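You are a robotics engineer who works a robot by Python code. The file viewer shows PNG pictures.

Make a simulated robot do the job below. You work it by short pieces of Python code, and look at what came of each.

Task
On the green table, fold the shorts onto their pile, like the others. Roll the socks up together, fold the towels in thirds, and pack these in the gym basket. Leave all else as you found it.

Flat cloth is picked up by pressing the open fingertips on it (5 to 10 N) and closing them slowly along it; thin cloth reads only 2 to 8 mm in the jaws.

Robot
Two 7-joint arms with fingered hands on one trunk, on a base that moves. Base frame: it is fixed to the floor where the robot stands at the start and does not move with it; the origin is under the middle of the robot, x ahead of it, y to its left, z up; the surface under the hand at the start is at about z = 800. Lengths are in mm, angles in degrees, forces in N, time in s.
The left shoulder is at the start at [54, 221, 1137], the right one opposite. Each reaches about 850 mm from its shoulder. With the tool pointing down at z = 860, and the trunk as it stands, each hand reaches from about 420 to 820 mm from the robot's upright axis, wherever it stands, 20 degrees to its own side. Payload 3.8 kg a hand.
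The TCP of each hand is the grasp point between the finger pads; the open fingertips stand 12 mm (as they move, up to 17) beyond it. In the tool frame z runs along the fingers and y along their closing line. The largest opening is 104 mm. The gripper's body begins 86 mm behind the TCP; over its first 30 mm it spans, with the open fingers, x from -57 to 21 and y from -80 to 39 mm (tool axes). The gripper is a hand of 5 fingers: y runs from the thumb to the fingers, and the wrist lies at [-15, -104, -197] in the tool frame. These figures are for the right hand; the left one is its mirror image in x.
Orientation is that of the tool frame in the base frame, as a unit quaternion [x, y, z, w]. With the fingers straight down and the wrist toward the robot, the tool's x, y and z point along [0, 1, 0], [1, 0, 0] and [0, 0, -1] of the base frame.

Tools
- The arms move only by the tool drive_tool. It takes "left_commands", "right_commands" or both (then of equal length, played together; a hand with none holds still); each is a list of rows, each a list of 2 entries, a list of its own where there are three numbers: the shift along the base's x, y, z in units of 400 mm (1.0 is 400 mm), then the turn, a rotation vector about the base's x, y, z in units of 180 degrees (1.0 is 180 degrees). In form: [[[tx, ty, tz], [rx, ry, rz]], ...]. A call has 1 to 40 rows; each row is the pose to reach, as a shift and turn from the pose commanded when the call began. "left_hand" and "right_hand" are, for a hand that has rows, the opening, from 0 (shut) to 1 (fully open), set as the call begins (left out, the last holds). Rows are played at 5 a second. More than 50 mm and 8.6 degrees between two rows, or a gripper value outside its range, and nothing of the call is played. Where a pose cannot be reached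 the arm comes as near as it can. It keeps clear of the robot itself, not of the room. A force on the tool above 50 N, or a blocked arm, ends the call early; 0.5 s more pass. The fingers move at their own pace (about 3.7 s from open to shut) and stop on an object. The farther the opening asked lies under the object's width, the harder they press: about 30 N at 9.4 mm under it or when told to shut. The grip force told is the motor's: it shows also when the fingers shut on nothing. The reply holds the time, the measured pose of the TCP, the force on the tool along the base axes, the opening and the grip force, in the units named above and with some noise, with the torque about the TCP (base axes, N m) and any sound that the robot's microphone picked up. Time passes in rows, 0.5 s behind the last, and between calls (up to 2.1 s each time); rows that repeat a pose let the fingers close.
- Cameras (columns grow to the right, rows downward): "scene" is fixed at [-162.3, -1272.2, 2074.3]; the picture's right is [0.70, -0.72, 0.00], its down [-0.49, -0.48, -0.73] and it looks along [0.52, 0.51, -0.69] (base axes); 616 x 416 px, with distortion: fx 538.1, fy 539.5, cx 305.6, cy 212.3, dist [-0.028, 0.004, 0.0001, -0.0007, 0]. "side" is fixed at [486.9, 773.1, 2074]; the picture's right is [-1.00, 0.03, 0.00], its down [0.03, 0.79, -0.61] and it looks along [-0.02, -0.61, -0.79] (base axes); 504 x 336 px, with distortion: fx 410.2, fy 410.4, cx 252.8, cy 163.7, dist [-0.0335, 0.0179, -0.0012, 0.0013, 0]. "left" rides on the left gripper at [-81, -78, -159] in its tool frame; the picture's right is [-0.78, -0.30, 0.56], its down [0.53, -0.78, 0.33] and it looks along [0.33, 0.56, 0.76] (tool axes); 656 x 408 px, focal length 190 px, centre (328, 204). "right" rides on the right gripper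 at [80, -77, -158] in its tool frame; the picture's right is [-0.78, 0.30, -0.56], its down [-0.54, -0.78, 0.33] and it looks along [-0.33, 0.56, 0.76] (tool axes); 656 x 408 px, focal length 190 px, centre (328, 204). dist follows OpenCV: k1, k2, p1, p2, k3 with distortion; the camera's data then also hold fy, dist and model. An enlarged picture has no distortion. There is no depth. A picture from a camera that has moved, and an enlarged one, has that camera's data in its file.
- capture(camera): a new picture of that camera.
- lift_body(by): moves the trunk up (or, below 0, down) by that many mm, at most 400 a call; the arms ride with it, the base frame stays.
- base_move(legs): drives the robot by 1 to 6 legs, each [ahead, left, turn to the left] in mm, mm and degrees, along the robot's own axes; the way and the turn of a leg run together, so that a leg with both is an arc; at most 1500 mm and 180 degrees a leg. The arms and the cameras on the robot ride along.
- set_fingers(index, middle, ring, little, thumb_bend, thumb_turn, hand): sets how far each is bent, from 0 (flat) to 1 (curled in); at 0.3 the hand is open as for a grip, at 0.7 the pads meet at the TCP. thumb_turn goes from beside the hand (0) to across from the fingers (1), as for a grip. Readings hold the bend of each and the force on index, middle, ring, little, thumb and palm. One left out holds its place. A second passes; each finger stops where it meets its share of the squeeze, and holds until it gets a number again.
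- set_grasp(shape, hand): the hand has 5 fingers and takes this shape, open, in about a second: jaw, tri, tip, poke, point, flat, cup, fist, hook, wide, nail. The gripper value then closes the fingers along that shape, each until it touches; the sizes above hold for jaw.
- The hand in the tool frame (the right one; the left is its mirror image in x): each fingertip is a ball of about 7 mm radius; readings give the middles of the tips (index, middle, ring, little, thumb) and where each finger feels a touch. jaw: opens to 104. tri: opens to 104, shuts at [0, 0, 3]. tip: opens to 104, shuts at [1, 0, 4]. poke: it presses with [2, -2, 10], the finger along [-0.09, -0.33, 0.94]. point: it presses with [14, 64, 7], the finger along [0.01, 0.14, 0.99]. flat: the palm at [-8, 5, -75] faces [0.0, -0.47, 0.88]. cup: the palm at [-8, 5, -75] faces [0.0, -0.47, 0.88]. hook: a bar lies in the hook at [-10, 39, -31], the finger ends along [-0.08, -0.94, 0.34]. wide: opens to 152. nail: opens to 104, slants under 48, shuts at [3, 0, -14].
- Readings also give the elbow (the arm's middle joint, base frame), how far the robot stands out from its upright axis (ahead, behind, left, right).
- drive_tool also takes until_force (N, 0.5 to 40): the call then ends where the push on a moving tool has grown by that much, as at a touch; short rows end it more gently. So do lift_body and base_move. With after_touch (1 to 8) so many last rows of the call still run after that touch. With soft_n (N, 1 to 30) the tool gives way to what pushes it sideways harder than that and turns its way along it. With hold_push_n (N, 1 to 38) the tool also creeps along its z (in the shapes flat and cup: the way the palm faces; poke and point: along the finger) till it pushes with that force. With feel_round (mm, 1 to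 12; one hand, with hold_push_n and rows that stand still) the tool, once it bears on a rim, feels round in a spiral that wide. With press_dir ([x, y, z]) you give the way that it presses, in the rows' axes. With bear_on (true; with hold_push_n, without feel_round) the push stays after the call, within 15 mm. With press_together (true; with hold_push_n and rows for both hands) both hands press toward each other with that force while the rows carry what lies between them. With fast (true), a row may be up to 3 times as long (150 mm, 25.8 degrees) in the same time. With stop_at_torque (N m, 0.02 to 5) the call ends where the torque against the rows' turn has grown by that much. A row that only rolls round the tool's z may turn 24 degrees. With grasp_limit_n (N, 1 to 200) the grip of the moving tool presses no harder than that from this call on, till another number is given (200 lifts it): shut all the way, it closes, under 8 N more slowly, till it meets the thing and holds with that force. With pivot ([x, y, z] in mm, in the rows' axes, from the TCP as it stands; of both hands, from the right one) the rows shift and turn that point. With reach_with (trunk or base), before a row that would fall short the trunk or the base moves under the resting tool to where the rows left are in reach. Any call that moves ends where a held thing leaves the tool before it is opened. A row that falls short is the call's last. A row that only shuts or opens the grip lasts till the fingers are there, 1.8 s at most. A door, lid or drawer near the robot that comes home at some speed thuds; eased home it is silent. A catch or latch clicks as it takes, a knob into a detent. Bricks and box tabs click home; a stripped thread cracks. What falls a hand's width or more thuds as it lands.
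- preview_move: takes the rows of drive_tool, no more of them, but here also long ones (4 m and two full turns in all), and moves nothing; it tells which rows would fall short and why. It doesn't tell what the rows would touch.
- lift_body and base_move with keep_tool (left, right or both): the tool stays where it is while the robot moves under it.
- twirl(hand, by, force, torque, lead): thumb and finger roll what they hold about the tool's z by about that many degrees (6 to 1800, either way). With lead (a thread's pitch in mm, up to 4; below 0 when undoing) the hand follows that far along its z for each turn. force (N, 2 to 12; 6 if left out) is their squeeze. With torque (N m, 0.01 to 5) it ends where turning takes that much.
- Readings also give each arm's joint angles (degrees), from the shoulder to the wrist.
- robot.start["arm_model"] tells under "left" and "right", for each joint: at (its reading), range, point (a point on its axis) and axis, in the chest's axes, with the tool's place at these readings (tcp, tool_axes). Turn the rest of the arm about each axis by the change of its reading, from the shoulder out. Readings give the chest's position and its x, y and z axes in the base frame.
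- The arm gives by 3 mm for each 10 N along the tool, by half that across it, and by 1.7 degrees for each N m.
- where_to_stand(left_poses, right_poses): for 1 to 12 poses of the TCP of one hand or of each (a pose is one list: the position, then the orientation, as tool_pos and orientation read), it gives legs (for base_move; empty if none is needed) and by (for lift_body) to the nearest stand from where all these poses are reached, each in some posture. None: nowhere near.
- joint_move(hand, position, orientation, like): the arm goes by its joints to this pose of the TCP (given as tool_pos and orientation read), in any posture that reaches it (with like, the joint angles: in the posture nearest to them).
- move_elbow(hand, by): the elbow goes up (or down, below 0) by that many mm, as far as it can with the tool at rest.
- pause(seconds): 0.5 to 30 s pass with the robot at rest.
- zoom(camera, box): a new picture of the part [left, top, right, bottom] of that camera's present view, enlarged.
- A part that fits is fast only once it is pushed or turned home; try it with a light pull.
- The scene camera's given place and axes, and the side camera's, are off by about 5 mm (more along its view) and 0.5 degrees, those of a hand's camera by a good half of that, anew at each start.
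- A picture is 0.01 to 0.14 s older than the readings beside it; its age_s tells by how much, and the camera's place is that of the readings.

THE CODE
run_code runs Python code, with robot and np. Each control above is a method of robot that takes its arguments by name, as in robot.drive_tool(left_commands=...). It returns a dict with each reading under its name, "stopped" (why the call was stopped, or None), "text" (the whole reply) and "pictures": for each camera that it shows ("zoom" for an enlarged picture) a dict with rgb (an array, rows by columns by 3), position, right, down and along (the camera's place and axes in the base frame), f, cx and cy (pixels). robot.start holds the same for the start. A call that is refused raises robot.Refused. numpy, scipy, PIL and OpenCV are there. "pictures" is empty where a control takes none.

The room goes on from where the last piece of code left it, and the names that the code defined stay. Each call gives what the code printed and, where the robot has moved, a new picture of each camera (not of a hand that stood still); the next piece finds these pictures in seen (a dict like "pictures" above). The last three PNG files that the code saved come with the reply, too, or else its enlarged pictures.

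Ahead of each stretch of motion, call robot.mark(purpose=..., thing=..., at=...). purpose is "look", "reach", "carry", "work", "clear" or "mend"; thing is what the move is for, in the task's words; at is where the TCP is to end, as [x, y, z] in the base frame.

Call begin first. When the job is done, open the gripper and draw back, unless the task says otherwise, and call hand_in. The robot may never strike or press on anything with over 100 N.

Request:
begin()

```text
The code runs in /workdir/runs/start0.
clock: 0.0
left_tool_pos: [439.0, 337.7, 1021.6]
left_orientation: [0.71, 0.705, -0.002, -0.003]
left_force: [0.0, 0.0, 0.0]
left_moment: [0.0, 0.0, 0.0]
left_finger_gap: 103.6
left_gripper_force: 0.1
left_shape: jaw
left_bend: [0.3, 0.3, 0.3, 0.3, 0.3, 0.97]
left_finger forces: [0.0, 0.0, 0.0, 0.0, 0.0, 0.1]
left_fingertips: [[-5.3, 58.1, 3.2], [10.9, 58.9, 3.2], [27.4, 60.0, 0.6], [43.4, 57.6, -19.0], [-0.7, -59.1, 1.5]]
left_joint angles: [26.1, 53.5, 14.3, 128.9, 57.7, -104.3, 23.5]
left_elbow: [131.0, 460.0, 985.0]
right_tool_pos: [593.4, -63.8, 955.3]
right_orientation: [0.708, 0.706, -0.003, 0.0]
right_force: [0.0, 0.0, 0.0]
right_moment: [0.0, 0.0, 0.0]
right_finger_gap: 103.6
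right_gripper_force: 0.3
right_shape: jaw
right_bend: [0.3, 0.3, 0.3, 0.3, 0.3, 0.97]
right_finger forces: [0.0, 0.0, 0.0, 0.0, 0.0, 0.1]
right_fingertips: [[5.5, 57.9, 2.6], [-11.5, 59.3, 3.7], [-27.5, 59.2, 0.4], [-42.6, 56.9, -19.3], [0.0, -59.0, 1.8]]
right_joint angles: [74.0, 26.1, -56.7, 96.2, 37.5, -91.6, 52.5]
right_elbow: [307.9, -326.9, 1037.0]
trunk travel left (down, up): [-216.0, 241.0]
robot x, y, heading: [0.6, -0.5, 0.1]
stands out: [670.0, 320.0, 540.0, 400.0]
chest position: [14.5, 0.2, 1142.6]
chest axes: [[0.9883, 0.0, -0.1522], [0.0, 1.0, -0.0001], [0.1522, 0.0001, 0.9883]]
at 0 s; pictures: scene, right, left, side
```

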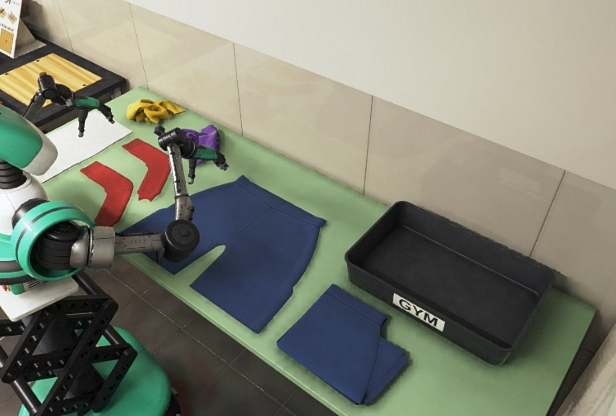

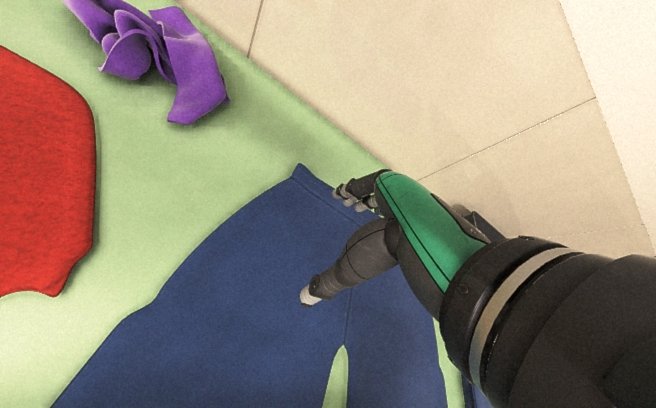

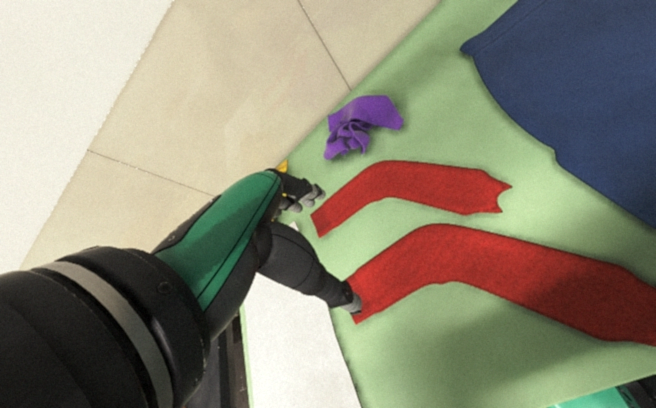

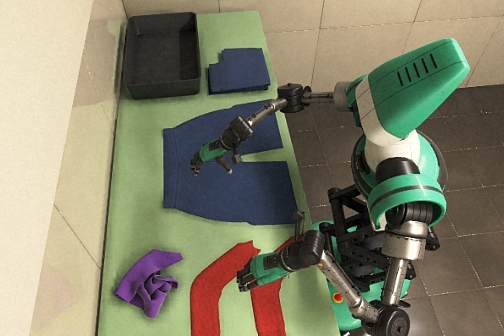

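```python
import numpy as np, cv2
from PIL import Image
print(robot.start.keys())
for k,v in robot.start['pictures'].items():
    print(k,{a:b for a,b in v.items() if a!='rgb'})
print(robot.start['arm_model'])
def save(n,rgb): Image.fromarray(np.asarray(rgb).astype(np.uint8)).save(n)
z=robot.zoom(camera='scene',box=[0,60,260,260]); 
print({a:b for a,b in z['pictures']['zoom'].items() if a!='rgb'}, z['pictures']['zoom']['rgb'].shape)
Z1=z['pictures']['zoom']
z=robot.zoom(camera='scene',box=[250,260,430,416]); Z2=z['pictures']['zoom']
z=robot.zoom(camera='side',box=[110,0,310,130]); Z3=z['pictures']['zoom']
```

```text
dict_keys(['stopped', 'text', 'clock', 'left_tool_pos', 'left_orientation', 'left_force', 'left_moment', 'left_finger_gap', 'left_gripper_force', 'left_shape', 'left_bend', 'left_finger forces', 'left_fingertips', 'left_joint angles', 'left_elbow', 'right_tool_pos', 'right_orientation', 'right_force', 'right_moment', 'right_finger_gap', 'right_gripper_force', 'right_shape', 'right_bend', 'right_finger forces', 'right_fingertips', 'right_joint angles', 'right_elbow', 'trunk travel left (down, up)', 'robot x, y, heading', 'stands out', 'chest position', 'chest axes', 'pictures', 'arm_model'])
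scene {'position': array([ -162.3, -1272.2,  2074.3]), 'right': array([ 0.6988, -0.7153,  0.    ]), 'down': array([-0.4925, -0.4812, -0.7252]), 'along': array([ 0.5187,  0.5068, -0.6885]), 'f': 538.1, 'cx': 305.6, 'cy': 212.3, 'fy': 539.5, 'dist': array([-0.028 ,  0.004 ,  0.0001, -0.0007,  0.    ]), 'model': 'radial', 'age_s': 0.087}
right {'position': array([ 517.5,   17. , 1112.4]), 'right': array([ 0.2947, -0.7755,  0.5582]), 'down': array([-0.7795, -0.5331, -0.329 ]), 'along': array([ 0.5528, -0.3382, -0.7617]), 'f': 189.6, 'cx': 328.0, 'cy': 204.0, 'age_s': 0.11}
left {'position': array([ 362.5,  257.3, 1181.1]), 'right': array([-0.3055, -0.7737, -0.5549]), 'down': array([-0.7747,  0.5408, -0.3275]), 'along': array([ 0.5536,  0.3298, -0.7647]), 'f': 189.6, 'cx': 328.0, 'cy': 204.0, 'age_s': 0.087}
side {'position': array([ 486.9,  773.1, 2074. ]), 'right': array([-0.9994,  0.034 ,  0.    ]), 'down': array([ 0.0268,  0.7892, -0.6135]), 'along': array([-0.0208, -0.6132, -0.7897]), 'f': 410.2, 'cx': 252.8, 'cy': 163.7, 'fy': 410.4, 'dist': array([-0.0335,  0.0179, -0.0012,  0.0013,  0.    ]), 'model': 'radial', 'age_s': 0.085}
{'left': {'at': [26.07, 53.48, 14.28, 128.86, 57.74, -104.32, 23.49], 'range': [[-66.0, 170.0], [-23.0, 147.0], [-147.0, 147.0], [2.0, 144.0], [-164.0, 164.0], [-115.0, 115.0], [-172.0, 172.0]], 'point': [[39.7, 152.0, 0.2], [39.7, 221.0, 0.2], [62.6, 291.4, -46.6], [139.2, 460.1, -137.9], [206.6, 440.4, -54.5], [306.0, 353.4, 125.2], [345.1, 353.1, 86.6]], 'axis': [[0.0, -1.0, -0.0001], [0.8982, 0.0, 0.4397], [-0.2616, -0.8037, 0.5344], [0.5639, -0.5766, -0.5912], [-0.4458, 0.39, -0.8057], [-0.2868, -0.9149, -0.2842], [-0.7114, 0.0047, 0.7028]], 'slides': [False, False, False, False, False, False, False], 'tcp': [437.9, 337.5, -54.8], 'tool_axes':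 [[0.0073, 1.0, 0.0007], [0.9894, -0.0073, 0.1452], [0.1452, -0.0004, -0.9894]]}, 'right': {'at': [74.02, 26.1, -56.65, 96.19, 37.5, -91.61, 52.54], 'range': [[-66.0, 170.0], [-23.0, 147.0], [-147.0, 147.0], [2.0, 144.0], [-164.0, 164.0], [-115.0, 115.0], [-172.0, 172.0]], 'point': [[39.7, -152.2, 0.2], [39.7, -221.2, 0.2], [115.3, -259.7, -21.4], [306.7, -327.5, -59.3], [376.6, -254.8, -17.8], [467.7, -77.8, 82.9], [507.0, -78.1, 44.4]], 'axis': [[0.0, -1.0, -0.0001], [-0.275, 0.0001, -0.9614], [0.8634, -0.4399, -0.247], [-0.0027, -0.4937, 0.8696], [0.4085, 0.7932, 0.4516], [0.5535, -0.6087, 0.5684], [0.714, -0.0045, -0.7001]], 'slides': [False, False, False, False, False, False, False], 'tcp': [600.4, -63.8, -96.6], 'tool_axes': [[0.0036, 1.0, -0.0028], [0.9888, -0.0032, 0.1489], [0.1489, -0.0033, -0.9888]]}}
{'position': array([ -162.3, -1272.2,  2074.3]), 'right': array([ 0.6988, -0.7153,  0.    ]), 'down': array([-0.4925, -0.4812, -0.7252]), 'along': array([ 0.5187,  0.5068, -0.6885]), 'f': 1114.5, 'cx': 658.2, 'cy': 317.8, 'age_s': 0.087} (417, 616, 3)
at 0 s; pictures: 002_zoom.png, 003_zoom.png, 004_zoom.png
```

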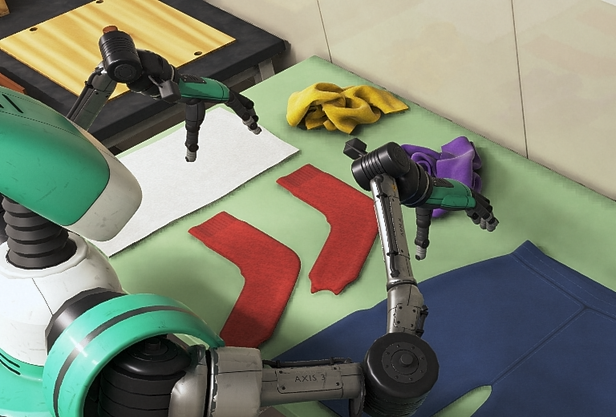

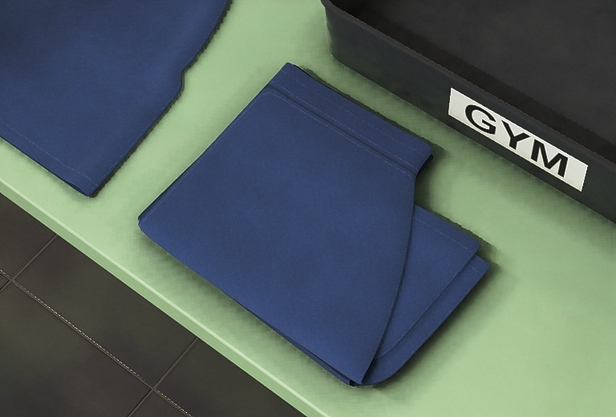

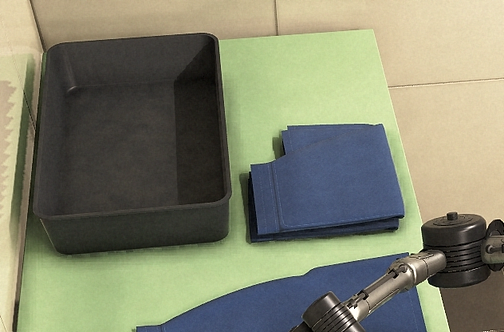

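```python
def proj(cam,P):
    P=np.asarray(P,float); d=P-cam['position']
    x=d@cam['right']; y=d@cam['down']; z=d@cam['along']
    z=np.where(z<1,1e-3,z)
    x=x/z;y=y/z
    if 'dist' in cam and cam['dist'] is not None:
        k1,k2,p1,p2,k3=cam['dist']; r2=x*x+y*y
        s=1+k1*r2+k2*r2**2+k3*r2**3
        x,y=x*s+2*p1*x*y+p2*(r2+2*x*x), y*s+p1*(r2+2*y*y)+2*p2*x*y
    return np.stack([cam['f']*x+cam['cx'],cam.get('fy',cam['f'])*y+cam['cy']],-1)
def ray(cam,u,v):
    x=(u-cam['cx'])/cam['f']; y=(v-cam['cy'])/cam.get('fy',cam['f'])
    if 'dist' in cam and cam['dist'] is not None:
        p=cv2.undistortPoints(np.array([[[x,y]]],float),np.eye(3),np.array(cam['dist'],float))[0,0]; x,y=p
    d=x*cam['right']+y*cam['down']+cam['along']; return d/np.linalg.norm(d)
def bp(cam,u,v,z=800):
    d=ray(cam,u,v); t=(z-cam['position'][2])/d[2]; return cam['position']+t*d
def tri(obs):
    A=np.zeros((3,3));b=np.zeros(3)
    for cam,u,v in obs:
        d=ray(cam,u,v); M=np.eye(3)-np.outer(d,d); A+=M;b+=M@cam['position']
    return np.linalg.solve(A,b)
def top(cam,x0,x1,y0,y1,z=800,s=1.0,grid=100,name=None):
    # picture: up = +x, left = +y
    H=int((x1-x0)*s);W=int((y1-y0)*s)
    X=x1-(np.arange(H)+.5)/s; Y=y1-(np.arange(W)+.5)/s
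    P=np.stack(list(np.meshgrid(X,Y,indexing='ij'))+[np.full((H,W),z)],-1)
    uv=proj(cam,P).astype(np.float32)
    im=cv2.remap(np.asarray(cam['rgb']),uv[...,0],uv[...,1],cv2.INTER_CUBIC)
    im=np.ascontiguousarray(im)
    if grid:
        ov=im.copy()
        for x in range(int(np.ceil(x0/grid)*grid),int(x1)+1,grid):
            r=int((x1-x)*s); cv2.line(ov,(0,r),(W,r),(255,255,255),1)
        for y in range(int(np.ceil(y0/grid)*grid),int(y1)+1,grid):
            c=int((y1-y)*s); cv2.line(ov,(c,0),(c,H),(255,255,255),1)
        im=cv2.addWeighted(im,.72,ov,.28,0)
        for x in range(int(np.ceil(x0/grid)*grid),int(x1)+1,grid):
            r=int((x1-x)*s); cv2.putText(im,str(x),(2,r-2),0,.4,(255,0,255),1)
        for y in range(int(np.ceil(y0/grid)*grid),int(y1)+1,grid):
            c=int((y1-y)*s); cv2.putText(im,str(y),(c+2,H-4),0,.4,(255,0,255),1)
    if name: save(name,im)
    return im
S0=robot.start['pictures']
top(S0['scene'],200,1100,-1300,1000,s=.65,name='a.png')
top(S0['side'],200,1100,-1300,1000,s=.65,name='b.png')
top(S0['left'],200,1100,-300,1000,s=.9,name='c.png');
```

```text
at 0 s; pictures: a.png, b.png, c.png
```

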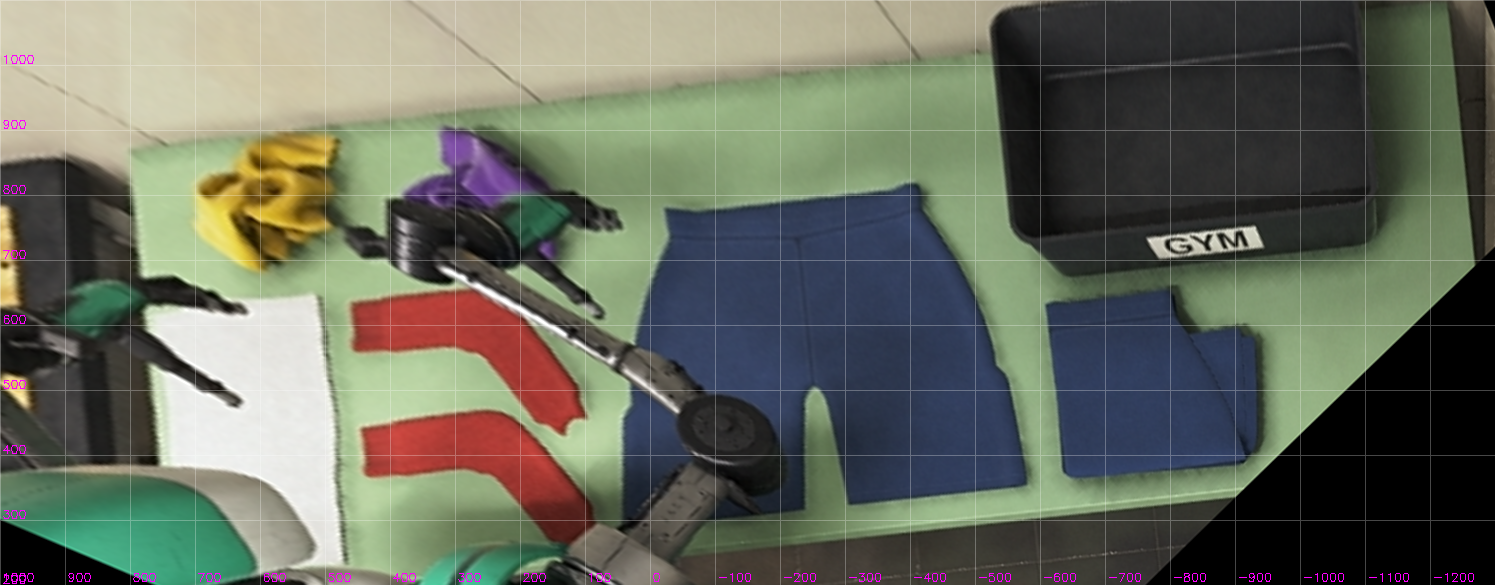

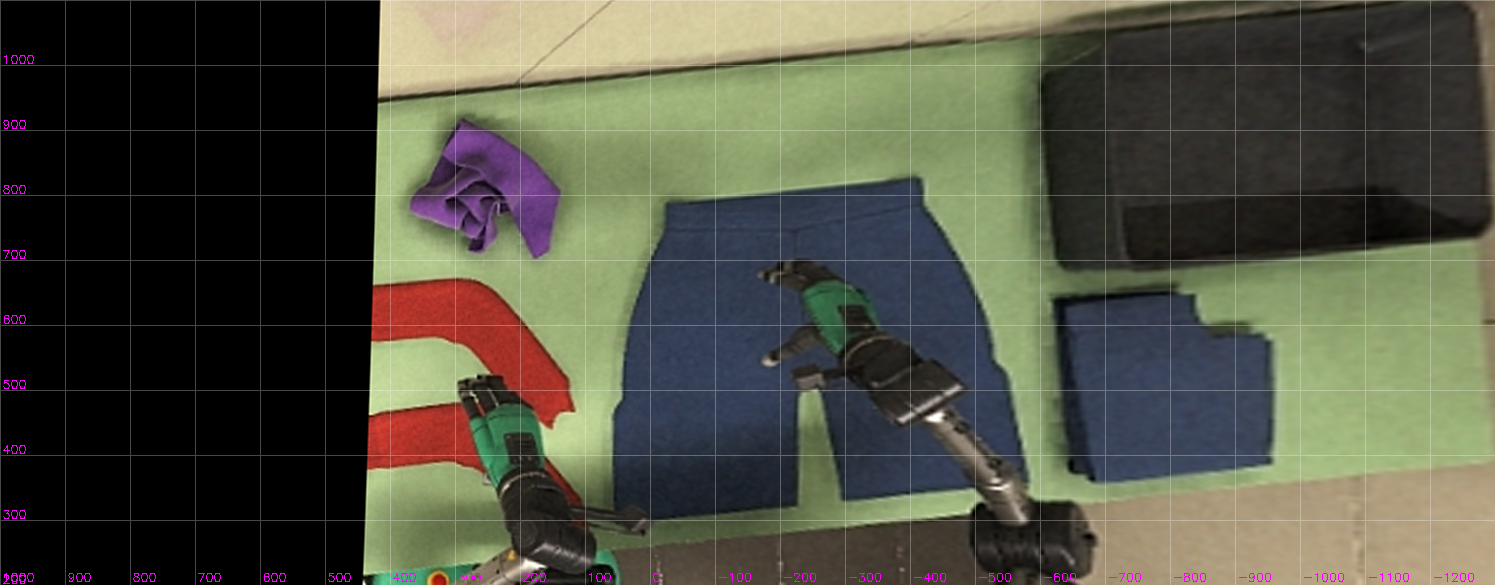

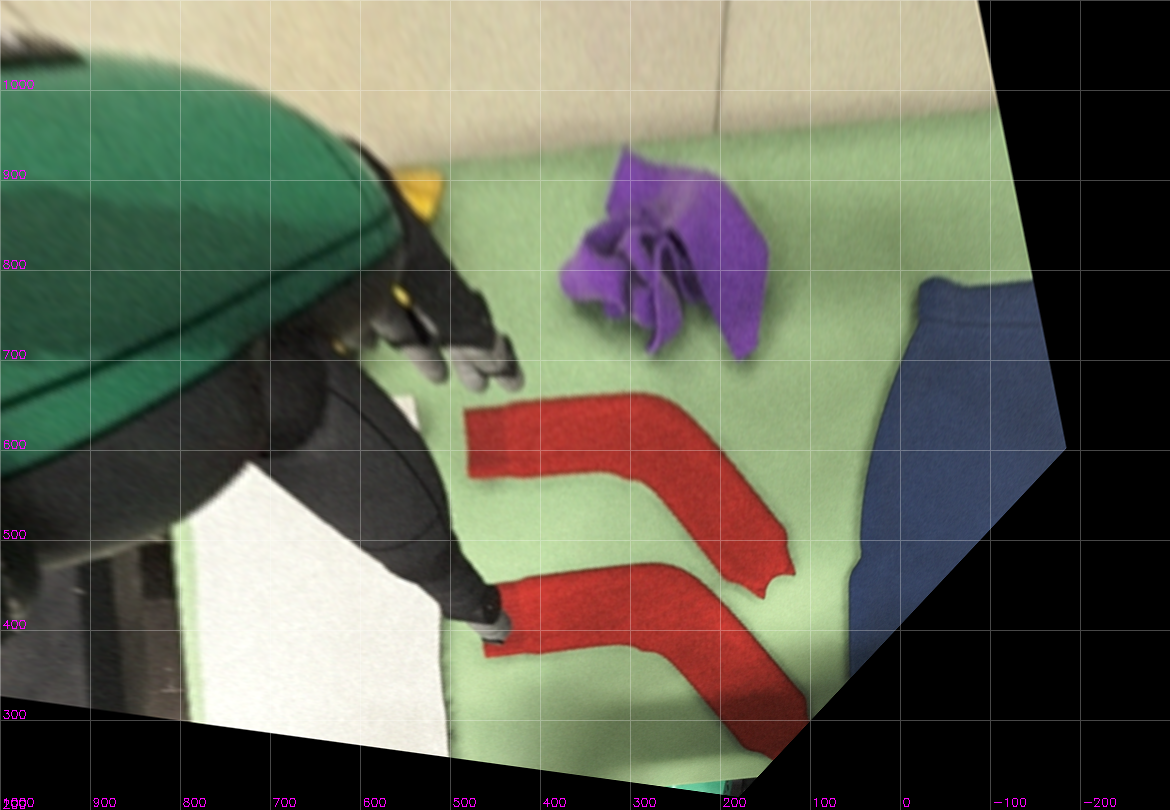

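```python
Zy=robot.zoom(camera='scene',box=[110,85,210,150])['pictures']['zoom']
Zp=robot.zoom(camera='side',box=[100,235,200,330])['pictures']['zoom']
Zw=robot.zoom(camera='scene',box=[10,95,150,200])['pictures']['zoom']
```

```text
at 0 s; pictures: 005_zoom.png, 006_zoom.png, 007_zoom.png
```

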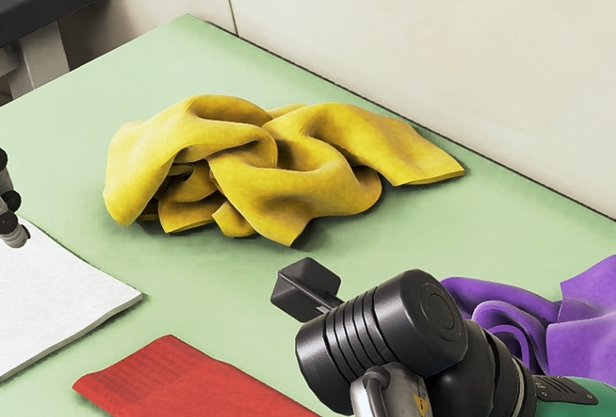

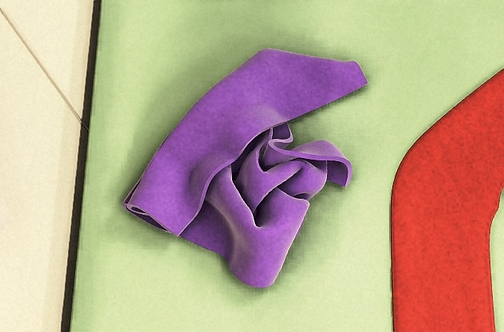

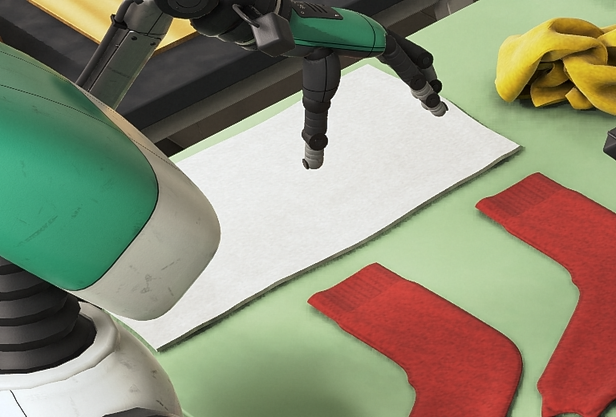

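```python
Zp2=robot.zoom(camera='right',box=[50,0,250,135])['pictures']['zoom']
Zp3=robot.zoom(camera='left',box=[300,80,420,170])['pictures']['zoom']
Zw2=robot.zoom(camera='left',box=[200,220,420,408])['pictures']['zoom']
```

```text
at 0 s; pictures: 008_zoom.png, 009_zoom.png, 010_zoom.png
```

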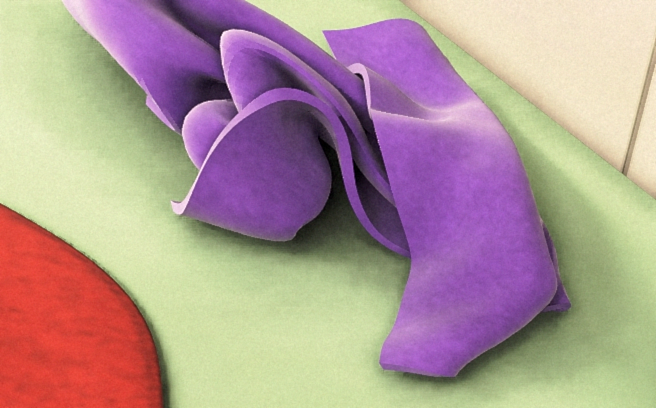

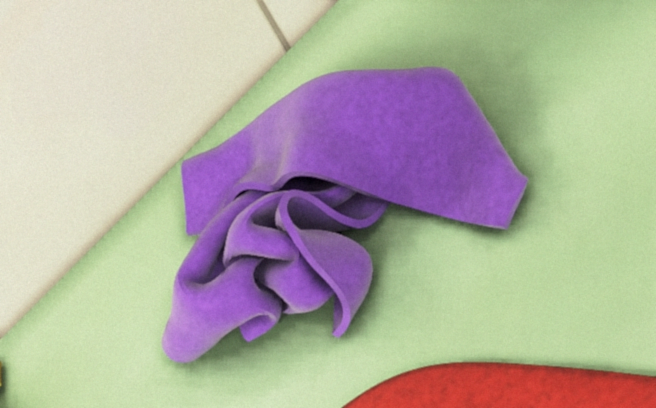

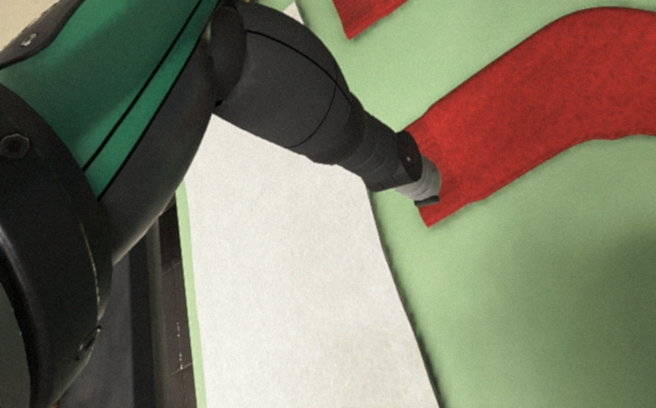

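```python
Za=robot.zoom(camera='side',box=[198,40,282,100])['pictures']['zoom']
Zb=robot.zoom(camera='scene',box=[315,335,417,410])['pictures']['zoom']
Zc=robot.zoom(camera='right',box=[0,190,160,320])['pictures']['zoom']
```

```text
at 0 s; pictures: 011_zoom.png, 012_zoom.png, 013_zoom.png
```

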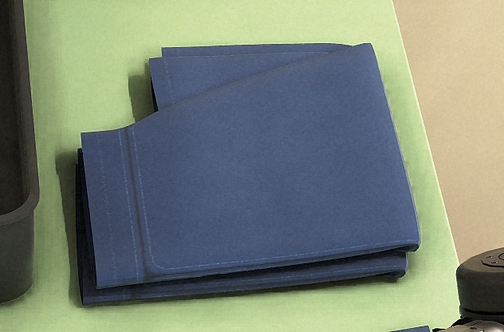

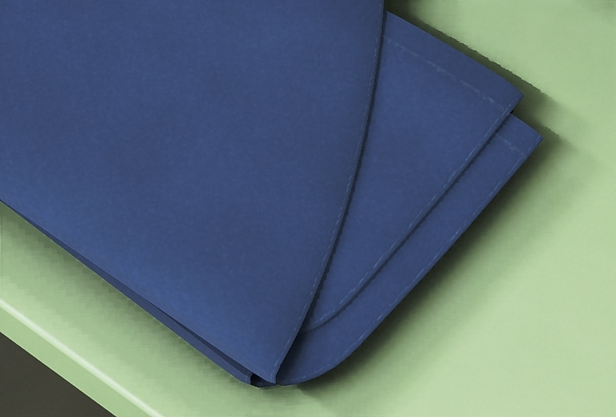

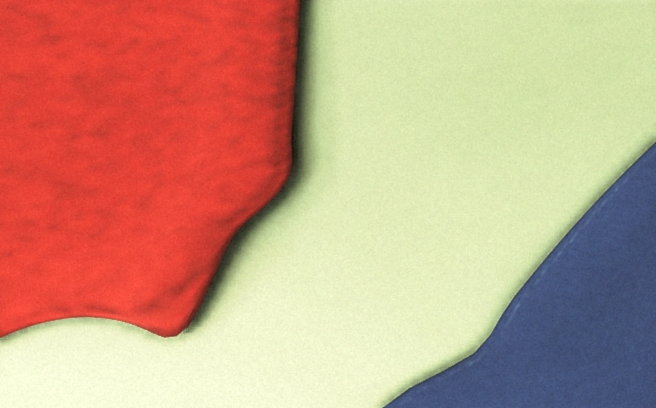

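```python
Zd=robot.zoom(camera='scene',box=[240,280,345,355])['pictures']['zoom']
Ze=robot.zoom(camera='scene',box=[310,272,415,355])['pictures']['zoom']
Zf=robot.zoom(camera='side',box=[215,150,315,236])['pictures']['zoom']
```

```text
at 0 s; pictures: 014_zoom.png, 015_zoom.png, 016_zoom.png
```

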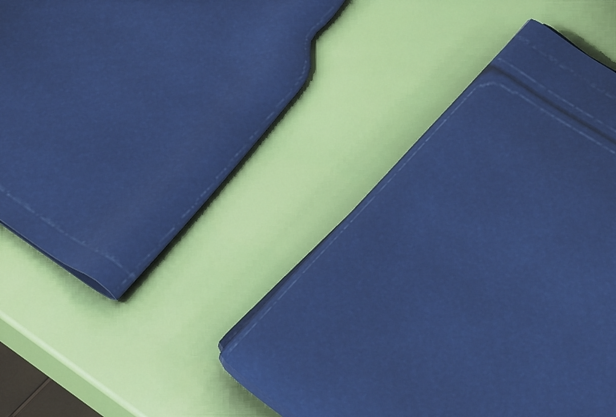

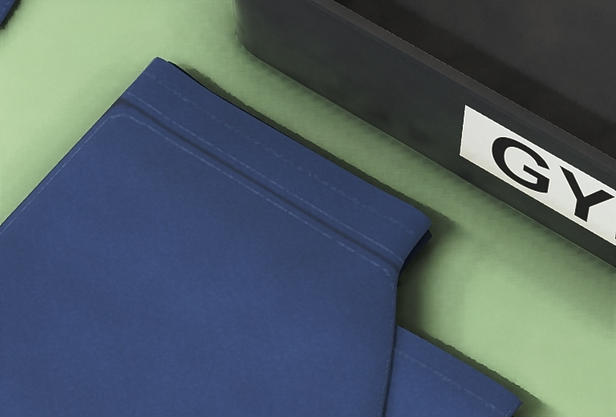

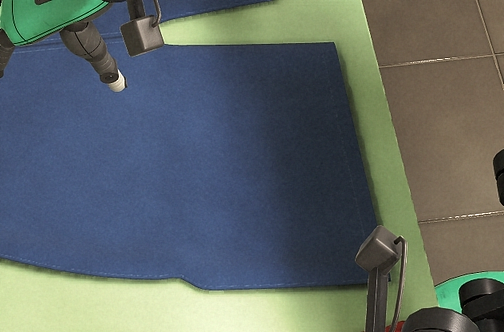

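```python
np.set_printoptions(precision=1,suppress=True)
for n,o in dict(wl=[(Za,98,288),(Ze,160,58)],wr=[(Za,81,132),(Ze,430,218)],nl=[(Za,419,247),(Zd,221,343)],nr=[(Za,371,44),(Zb,272,380)],h1=[(Za,161,48),(Zb,521,95)],h2=[(Za,149,60),(Zb,542,137)]).items():
    P=tri(o); print(n,P,[np.round(proj(c,P)-[u,v],1) for c,u,v in o])
Zg=robot.zoom(camera='scene',box=[330,185,610,375])['pictures']['zoom']
Zh=robot.zoom(camera='side',box=[105,0,275,112])['pictures']['zoom']
Zi=robot.zoom(camera='scene',box=[170,160,340,345])['pictures']['zoom']
```

```text
wl [ 623.7 -619.3  814.2] [array([-0.3, -0.1]), array([-0.3,  0.1])]
wr [ 641.7 -808.6  821.7] [array([1.2, 0.8]), array([ 1.7, -1.4])]
nl [ 361.3 -649.7  824.4] [array([-2.7, -0.9]), array([-4.1,  2.4])]
nr [ 385.6 -923.8  822.3] [array([0.2, 0.2]), array([ 0.6, -0.4])]
h1 [ 575.2 -917.3  828.3] [array([-1.1, -0.5]), array([-1.7,  1.3])]
h2 [ 583.8 -931.7  802.2] [array([3.1, 1.9]), array([ 5.4, -4.2])]
at 0 s; pictures: 017_zoom.png, 018_zoom.png, 019_zoom.png
```

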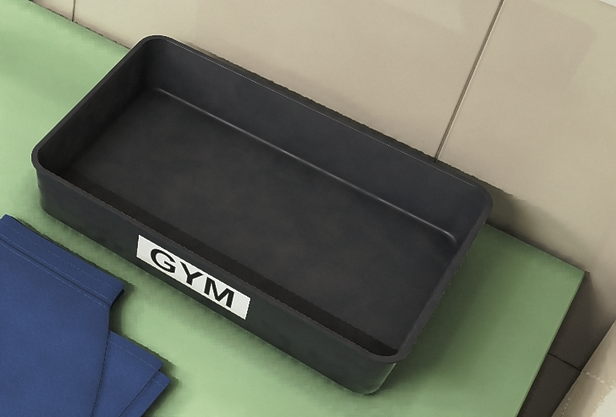

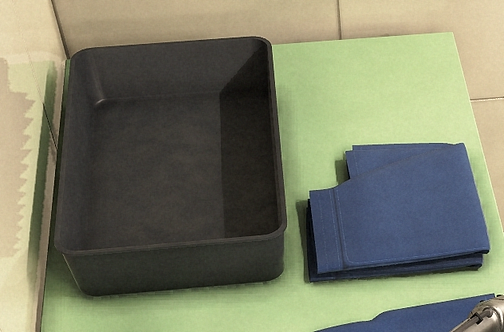

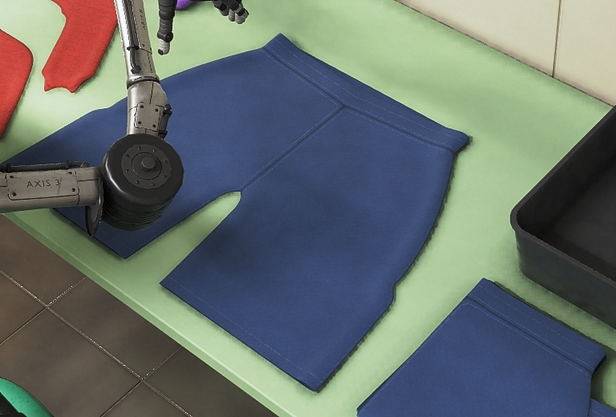

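```python
print('basket')
for n,o in dict(nl=[(Zg,34,158),(Zh,284,229)],fl=[(Zg,152,37),(Zh,58,250)],fr=[(Zg,490,195),(Zh,74,51)],nr=[(Zg,398,360),(Zh,267,39)],tablefr=[(Zg,586,271),(Zh,66,60)]).items():
    P=tri(o); print(n,P,[np.round(proj(c,P)-[u,v],1) for c,u,v in o])
print('table near right', bp(Zh,452,32,800))
sd=S0['side']; sc=S0['scene']
for n,o in dict(wL=[(Zi,280,33),(sd,163,207.5)],wR=[(Zi,471,137),(sd,163,129)],crotch=[(Zi,240,191),(sd,238,155)],hemLin=[(Zi,125,258),(Zf,334,42)],hemRin=[(Zi,160,283),(sd,283,147.5)]).items():
    P=tri(o); print(n,P,[np.round(proj(c,P)-[u,v],1) for c,u,v in o], [bp(c,u,v,800) for c,u,v in o])
print('hemRout',bp(Zi,317,391,800), 'hemLout',bp(Zf,380,284,800))
print('near edge', bp(Zi,10,210), bp(Zi,280,416), bp(Zf,362,0),bp(Zf,435,330))
```

```text
basket
nl [ 668.1 -623.9  898.5] [array([-0.3,  0.2]), array([-0.3, -0.1])]
fl [ 989.  -586.9  893.4] [array([ 3.8, -3.7]), array([4.8, 3.3])]
fr [ 1043.1 -1092.3   898.8] [array([ 3.2, -3. ]), array([2.7, 2.4])]
nr [  722.6 -1127.9   899.6] [array([-2.4,  2. ]), array([-1.8, -1.3])]
tablefr [ 1105.1 -1228.2   798.3] [array([ 1.2, -1. ]), array([0.9, 0.8])]
table near right [  390.2 -1296.2   800. ]
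wL [783.7 -24.  799.2] [array([ 1.8, -1.3]), array([0.9, 0.4])] [array([778.7, -25.2, 800. ]), array([787.1, -25.4, 800. ])]
wR [ 823.7 -414.3  797.7] [array([ 1.4, -1.2]), array([0.6, 0.3])] [array([ 818.5, -416. ,  800. ]), array([ 825.8, -414.1,  800. ])]
crotch [ 507.6 -257.3  803.7] [array([ 2.2, -1.3]), array([0.8, 0.3])] [array([ 505.7, -254. ,  800. ]), array([ 511. , -262.2,  800. ])]
hemLin [ 319.6 -232.2  791.9] [array([-0.3,  0.1]), array([-0.4, -0.1])] [array([ 316.9, -238.8,  800. ]), array([ 320.3, -225.7,  800. ])]
hemRin [ 327.1 -301.8  792. ] [array([-0., -0.]), array([-0., -0.])] [array([ 324. , -307.9,  800. ]), array([ 328.1, -295.1,  800. ])]
hemRout [ 356.8 -583.5  800. ] hemLout [301.9  57.6 800. ]
near edge [255.3 -50.1 800. ] [ 301.6 -577.9  800. ] [ 286.2 -280.6  800. ] [257.3 106.2 800. ]
at 0 s; pictures: none, as the robot has not moved
```

```python
from scipy.spatial.transform import Rotation as Rot, Slerp
from scipy.optimize import least_squares
TH=5.4
RT=Rot.from_euler('z',TH,degrees=True)
def W(u,v,z): return RT.apply([u,v,z])
def T(p): return RT.inv().apply(np.asarray(p,float))
R0=Rot.from_matrix(np.array([[0,1,0],[1,0,0],[0,0,-1]],float).T)
def ORI(yaw=0,pitch=0,roll=0):
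    # table frame: yaw about z; pitch>0: fingertips swing forward (tool y way); roll>0: fingertips swing to the left
    return RT*Rot.from_euler('z',yaw,degrees=True)*Rot.from_euler('x',roll,degrees=True)*Rot.from_euler('y',-pitch,degrees=True)*R0
def pose(u,v,z,R): return list(map(float,W(u,v,z)))+list(map(float,R.as_quat()))
AM=robot.start['arm_model']
def fk(h,q):
    m=AM[h]; R=np.eye(3); t=np.zeros(3); pts=[]
    for i in range(7):
        p=np.array(m['point'][i]); a=np.array(m['axis'][i]); a=a/np.linalg.norm(a)
        pts.append(R@p+t)
        Ri=Rot.from_rotvec(a*np.radians(q[i]-m['at'][i])).as_matrix()
        t=R@(p-Ri@p)+t; R=R@Ri
    return R@np.array(m['tcp'])+t, R@np.array(m['tool_axes']).T, np.array(pts)
st=robot.start
CP=np.array(st['chest position']); CA=np.array(st['chest axes']).T
for h in ('left','right'):
    p,Rm,pts=fk(h,st[h+'_joint angles']); print(h,CA@p+CP,st[h+'_tool_pos']); print((CA@pts.T).T+CP)
    print('in tool', (pts-p)@Rm)
def ttop(cam,u0,u1,v0,v1,z=797,s=1.0,grid=50,name=None):
    c=dict(cam)
    for k in ('position','right','down','along'): c[k]=T(cam[k])
    return top(c,u0,u1,v0,v1,z,s,grid,name)
ttop(S0['scene'],220,1000,-1250,100,s=1.0,grid=100,name='a.png')
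# room
print('wall right (side cam floor line)',T(bp(sd,320,91,0)),T(bp(sd,500,86,0)))
for a in (0,):
  L=[pose(340,-5,800,ORI(0)),pose(340,-295,1080,ORI(0)),pose(340,-585,810,ORI(0))]
  Rr=[pose(745,-120,800,ORI(0)),pose(745,-295,960,ORI(0)),pose(745,-470,810,ORI(0))]
  print(robot.where_to_stand(left_poses=L,right_poses=Rr)['text'])
  print(robot.where_to_stand(left_poses=Rr,right_poses=L)['text'])
```

```text
left [ 439.   337.8 1022.2] [439.0, 337.7, 1021.6]
[[  53.8  152.2 1136.7]
 [  53.8  221.2 1136.7]
 [  69.3  291.6 1087. ]
 [ 131.1  460.4  985.2]
 [ 210.3  440.6 1057.5]
 [ 335.7  353.5 1220. ]
 [ 368.6  353.2 1176. ]]
in tool [[-188.2 -384.6 -112.5]
 [-119.2 -385.1 -112.5]
 [ -48.7 -369.8  -62.8]
 [ 120.4 -308.6   38.7]
 [ 101.3 -229.6  -34. ]
 [  15.1 -104.5 -197.3]
 [  15.   -71.4 -153.4]]
right [593.  -63.5 955.3] [593.4, -63.8, 955.3]
[[  53.8 -152.  1136.8]
 [  53.8 -221.  1136.8]
 [ 125.2 -259.5 1103.9]
 [ 308.5 -327.3 1037.2]
 [ 383.9 -254.5 1067.5]
 [ 489.3  -77.4 1153. ]
 [ 522.2  -77.7 1108.9]]
in tool [[ -90.4 -539.7 -179. ]
 [-159.4 -539.6 -178.7]
 [-197.6 -467.9 -145.9]
 [-264.7 -284.2  -79.7]
 [-191.9 -209.1 -110.6]
 [ -15.  -104.4 -197.2]
 [ -15.   -71.3 -153.3]]
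wall right (side cam floor line) [ -231.  -1488.5     0. ] [-1600.1 -1372.3     0. ]
legs: None
by: None
legs: None
by: None
at 0 s; pictures: scene, side, a.png
```

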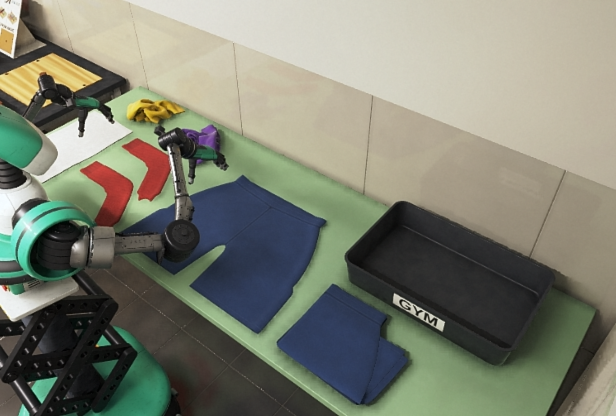

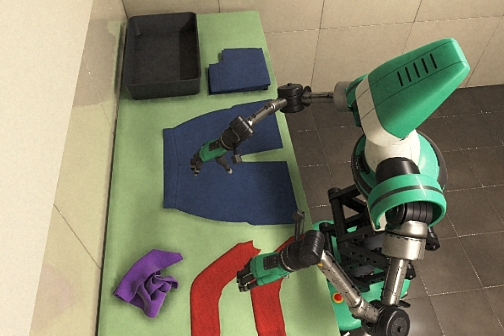

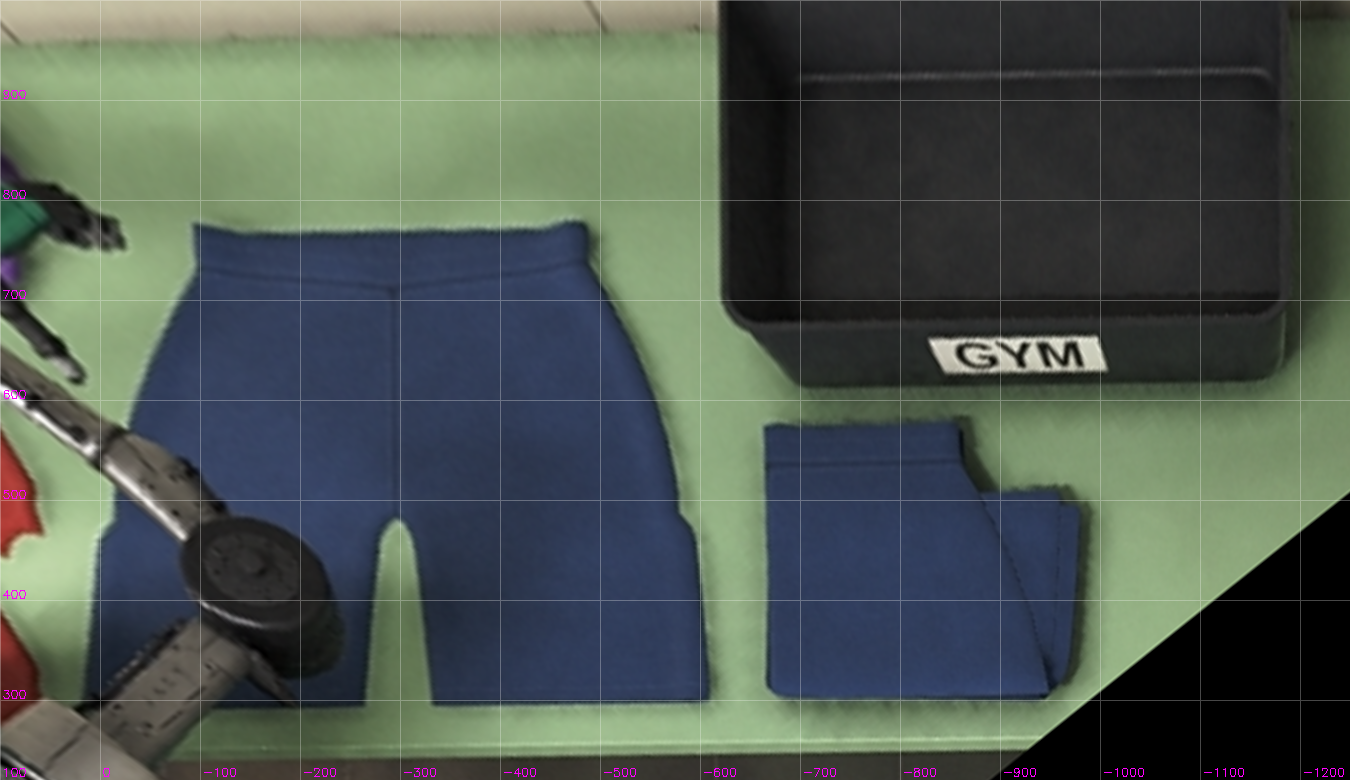

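```python
def rodr(a,th):
    K=np.array([[0,-a[2],a[1]],[a[2],0,-a[0]],[-a[1],a[0],0]]); return np.eye(3)+np.sin(th)*K+(1-np.cos(th))*K@K
_M={h:(np.array(AM[h]['point']),np.array(AM[h]['axis'])/np.linalg.norm(AM[h]['axis'],axis=1)[:,None],np.array(AM[h]['at']),np.array(AM[h]['range']),np.array(AM[h]['tcp']),np.array(AM[h]['tool_axes']).T) for h in AM}
def fkj(h,q):
    P,A,at,rg,tcp,ta=_M[h]; R=np.eye(3); t=np.zeros(3); pts=np.zeros((7,3)); ax=np.zeros((7,3))
    for i in range(7):
        pts[i]=R@P[i]+t; ax[i]=R@A[i]
        Ri=rodr(A[i],np.radians(q[i]-at[i])); t=R@(P[i]-Ri@P[i])+t; R=R@Ri
    p=R@tcp+t
    J=np.vstack([np.cross(ax,p-pts).T/300,ax.T])
    return p,R@ta,pts,J
def ik(h,p,Rm,q0=None,it=60):
    rg=_M[h][3]; mid=rg.mean(1); half=(rg[:,1]-rg[:,0])/2
    q=np.array(_M[h][2] if q0 is None else q0,float)
    for k in range(it):
        pp,RR,pts,J=fkj(h,q)
        e=np.r_[(p-pp)/300,Rot.from_matrix(Rm@RR.T).as_rotvec()]
        Jp=J.T@np.linalg.inv(J@J.T+1e-3*np.eye(6))
        n=(q-mid)/half; g=-n**5*0.25*(k<it-12)
        dq=Jp@e+(np.eye(7)-Jp@J)@g
        dq*=min(1,0.3/max(1e-9,np.abs(dq).max()))
        q=np.clip(q+np.degrees(dq),rg[:,0],rg[:,1])
    pp,RR,pts,J=fkj(h,q)
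    err=np.linalg.norm(p-pp)+3*np.degrees(np.linalg.norm(Rot.from_matrix(Rm@RR.T).as_rotvec()))
    return q,err,np.minimum(q-rg[:,0],rg[:,1]-q).min(),pts
def chest_at(bu,bv,hd,cp=CP,ca=CA):
    Rb=Rot.from_euler('z',TH+hd,degrees=True).as_matrix()
    return W(bu,bv,0)+Rb@cp, Rb@ca
def test(h,uvz,R,base,cp=CP,ca=CA,q0=None):
    c,A=chest_at(*base,cp,ca)
    q,err,mg,pts=ik(h,A.T@(W(*uvz)-c),A.T@R.as_matrix(),q0)
    return q,err,mg,T((A@pts.T).T+c)
def show(lbl,base,Lp,Rp,cp=CP,ca=CA):
    out=[]
    for h,pp in (('left',Lp),('right',Rp)):
        if pp is None: continue
        q,err,mg,pts=test(h,pp[0],pp[1],base,cp,ca); out.append(pts)
        print(lbl,base,h,'err %.0f mg %.0f'%(err,mg),np.round(q).astype(int),'elb',np.round(pts[3]).astype(int),'wr',np.round(pts[5]).astype(int))
for hd in (15,30):
  for b in ((0,0,hd),(0,-80,hd)):
    show('start',b,((345,0,800),ORI(-10)),((730,-122,800),ORI(0)))
  for b in ((0,-280,hd),(0,-380,hd)):
    show('end',b,((345,-585,815),ORI(-10,0,40)),((730,-470,815),ORI(0,0,40)))
```

```text
start (0, 0, 15) left err 0 mg 20 [ 36  16 -71 124   3 -92  52] elb [119 316 886] wr [245  33 997]
start (0, 0, 15) right err 0 mg 54 [ 63  41 -56  71  38 -61  44] elb [ 349 -315 1013] wr [ 625 -137  997]
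start (0, -80, 15) left err 0 mg 12 [ 31  30 -61 132   9 -87  46] elb [ 74 296 896] wr [245  33 997]
start (0, -80, 15) right err 0 mg 51 [ 67  30 -59  66  33 -64  49] elb [ 367 -341 1011] wr [ 625 -137  997]
end (0, -280, 15) left err 485 mg 0 [  26  -23  -88   44  -39 -112   36] elb [ 104 -169  891] wr [ 229 -437  744]
end (0, -280, 15) right err 0 mg 60 [ 44  47 -25  62  86 -46   9] elb [ 299 -641  982] wr [ 626 -608  956]
end (0, -380, 15) left err 265 mg 0 [  26  -23  -84   60  -41 -109   33] elb [ 107 -269  892] wr [ 235 -566  833]
end (0, -380, 15) right err 0 mg 66 [ 49  43 -36  68  74 -40  27] elb [ 315 -716  978] wr [ 626 -608  956]
start (0, 0, 30) left err 0 mg 28 [ 46   6 -81 115  11 -87  50] elb [ 93 311 907] wr [245  33 997]
start (0, 0, 30) right err 0 mg 57 [ 48  68 -48  87  43 -58  54] elb [ 373 -342 1047] wr [ 625 -137  997]
start (0, -80, 30) left err 0 mg 22 [ 43  19 -73 122  16 -83  43] elb [ 49 282 907] wr [245  33 997]
start (0, -80, 30) right err 0 mg 50 [ 55  57 -53  84  37 -65  58] elb [ 397 -372 1026] wr [ 625 -137  997]
end (0, -280, 30) left err 484 mg 0 [-11 -23 -91  42 -72 -94  26] elb [ -70 -228  895] wr [  22 -504  741]
end (0, -280, 30) right err 0 mg 60 [  4  68   1  75 104 -36   9] elb [ 309 -669 1024] wr [ 626 -608  956]
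end (0, -380, 30) left err 310 mg 0 [ -1 -23 -87  58 -64 -95  22] elb [ -29 -304  883] wr [ 130 -581  802]
end (0, -380, 30) right err 0 mg 62 [ 26  71 -30  82  89 -25  35] elb [ 342 -752 1042] wr [ 626 -608  956]
at 0 s; pictures: none, as the robot has not moved
```

```python
def segd(a,b,c,d):
    s=np.linspace(0,1,8)[:,None]; A=a+(b-a)*s; B=c+(d-c)*s
    return np.linalg.norm(A[:,None]-B[None],axis=2).min()
def caps(h,pts,uvz,R):
    Rt=(RT.inv()*R); p=np.array(uvz,float); sx=1 if h=='right' else -1
    cam=p+Rt.apply([80*sx,-77,-158]); palm=p+Rt.apply([-15*sx,-15,-90]); tip=p+Rt.apply([-15*sx,0,-20])
    return [(pts[1],pts[3],52),(pts[3],pts[5],40),(pts[5],palm,48),(palm,tip,40),(cam,pts[6],25)]
def both(base,Lp,Rp,cp=CP,ca=CA,q0=(None,None)):
    ql,el,ml,pl=test('left',Lp[0],Lp[1],base,cp,ca,q0[0])
    if el>3: return None
    qr,er,mr,pr=test('right',Rp[0],Rp[1],base,cp,ca,q0[1])
    if er>3: return None
    cl=min(segd(a,b,c,d)-r1-r2 for a,b,r1 in caps('left',pl,*Lp) for c,d,r2 in caps('right',pr,*Rp))
    return round(ml),round(mr),round(cl)
import itertools,time
t0=time.time()
def scan(lbl,Lp,Rp,vs,hds,u=0):
    print(lbl)
    for hd in hds:
        print('  hd',hd,[(v,both((u,v,hd),Lp,Rp)) for v in vs if both((u,v,hd),Lp,Rp)])
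scan('A start',((355,2,800),ORI(-15)),((725,-118,800),ORI(0)),range(-400,101,100),(0,15,30))
scan('A end r20',((355,-585,815),ORI(-25,0,20)),((725,-472,815),ORI(0,0,25)),range(-800,-399,100),(0,15,30))
scan('B start',((725,-118,800),ORI(-20)),((355,2,800),ORI(15)),range(-300,201,100),(0,-15,-30))
scan('B end r20',((725,-472,815),ORI(-20,0,20)),((355,-585,815),ORI(0,0,35)),range(-700,-199,100),(0,-15,-30))
print(time.time()-t0)
```

```text
A start
  hd 0 [(-100, (2, 20, 175)), (0, (11, 37, 145)), (100, (18, 48, 92))]
  hd 15 [(-200, (10, 33, 233)), (-100, (12, 50, 214)), (0, (21, 53, 159)), (100, (24, 59, 106))]
  hd 30 [(-300, (26, 41, 238)), (-200, (22, 44, 238)), (-100, (23, 48, 207)), (0, (30, 55, 149)), (100, (13, 56, 103))]
A end r20
  hd 0 [(-500, (9, 26, 36)), (-400, (11, 39, -17))]
  hd 15 [(-600, (17, 38, 94)), (-500, (14, 52, 54))]
  hd 30 [(-700, (20, 45, 134)), (-600, (23, 61, 105)), (-500, (8, 59, 47))]
B start
  hd 0 [(-200, (31, 18, -9)), (-100, (9, 21, 22))]
  hd -15 [(-200, (53, 5, -16)), (-100, (44, 24, 17)), (0, (28, 22, 62))]
  hd -30 [(-100, (49, 12, 19)), (0, (49, 30, 64)), (100, (36, 23, 104))]
B end r20
  hd 0 [(-700, (46, 18, 133)), (-600, (36, 7, 193)), (-500, (21, 2, 213))]
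  hd -15 [(-700, (52, 27, 129)), (-600, (47, 16, 196)), (-500, (45, 12, 213)), (-400, (31, 14, 213))]
  hd -30 [(-700, (52, 25, 106)), (-600, (46, 26, 173)), (-500, (40, 23, 213)), (-400, (38, 25, 213)), (-300, (37, 34, 213))]
3.128718852996826
at 0 s; pictures: none, as the robot has not moved
```

```python
Zj=robot.zoom(camera='scene',box=[0,215,260,416])['pictures']['zoom']
Zk=robot.zoom(camera='side',box=[270,130,500,336])['pictures']['zoom']
for z in (650,700,750,800,850,900): print(z,T(bp(sc,78,287,z)),T(bp(sc,12,321,z)))
```

```text
650 [120.3  58.7 650. ] [-94.4 104.6 650. ]
700 [106.2  12.8 700. ] [-100.9   57.   700. ]
750 [ 92.1 -33.2 750. ] [-107.5    9.4  750. ]
800 [ 78.  -79.2 800. ] [-114.1  -38.2  800. ]
850 [  63.9 -125.2  850. ] [-120.6  -85.8  850. ]
900 [  49.8 -171.2  900. ] [-127.2 -133.4  900. ]
at 0 s; pictures: 023_zoom.png, 024_zoom.png
```

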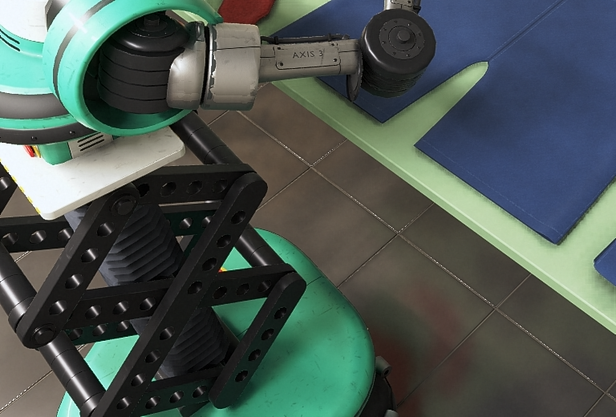

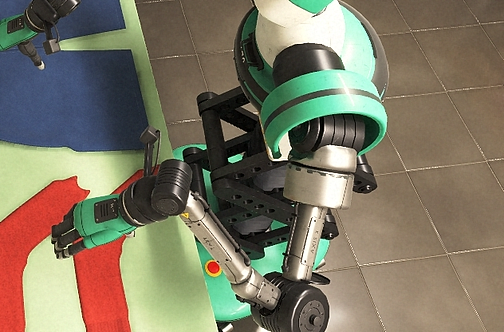

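```python
for n,o in dict(up=[(Zj,250,186),(Zk,206,101)],low=[(Zj,290,287),(Zk,222,140)]).items():
    P=tri(o); print(n,P,np.hypot(*P[:2]),[np.round(proj(c,P)-[u,v],1) for c,u,v in o])
for z in (500,550,600,650,700,750): print(z,bp(Zj,262,186,z), bp(Zk,190,152,z))
Zl=robot.zoom(camera='scene',box=[0,0,200,135])['pictures']['zoom']
```

```text
up [ 135.6 -125.1  710.2] 184.51844244219416 [array([-1. ,  0.3]), array([-0.6, -0.1])]
low [  88.8 -150.8  488.5] 174.95329140777002 [array([-23.8,   8.2]), array([-13.6,  -3.1])]
500 [197.6  36.1 500. ] [149.5 -98.4 500. ]
550 [186.2  -5.5 550. ] [160.2 -70.7 550. ]
600 [174.8 -47.  600. ] [170.9 -43.  600. ]
650 [163.3 -88.6 650. ] [181.7 -15.3 650. ]
700 [ 151.9 -130.1  700. ] [192.4  12.4 700. ]
750 [ 140.5 -171.7  750. ] [203.1  40.  750. ]
at 0 s; pictures: 025_zoom.png
```

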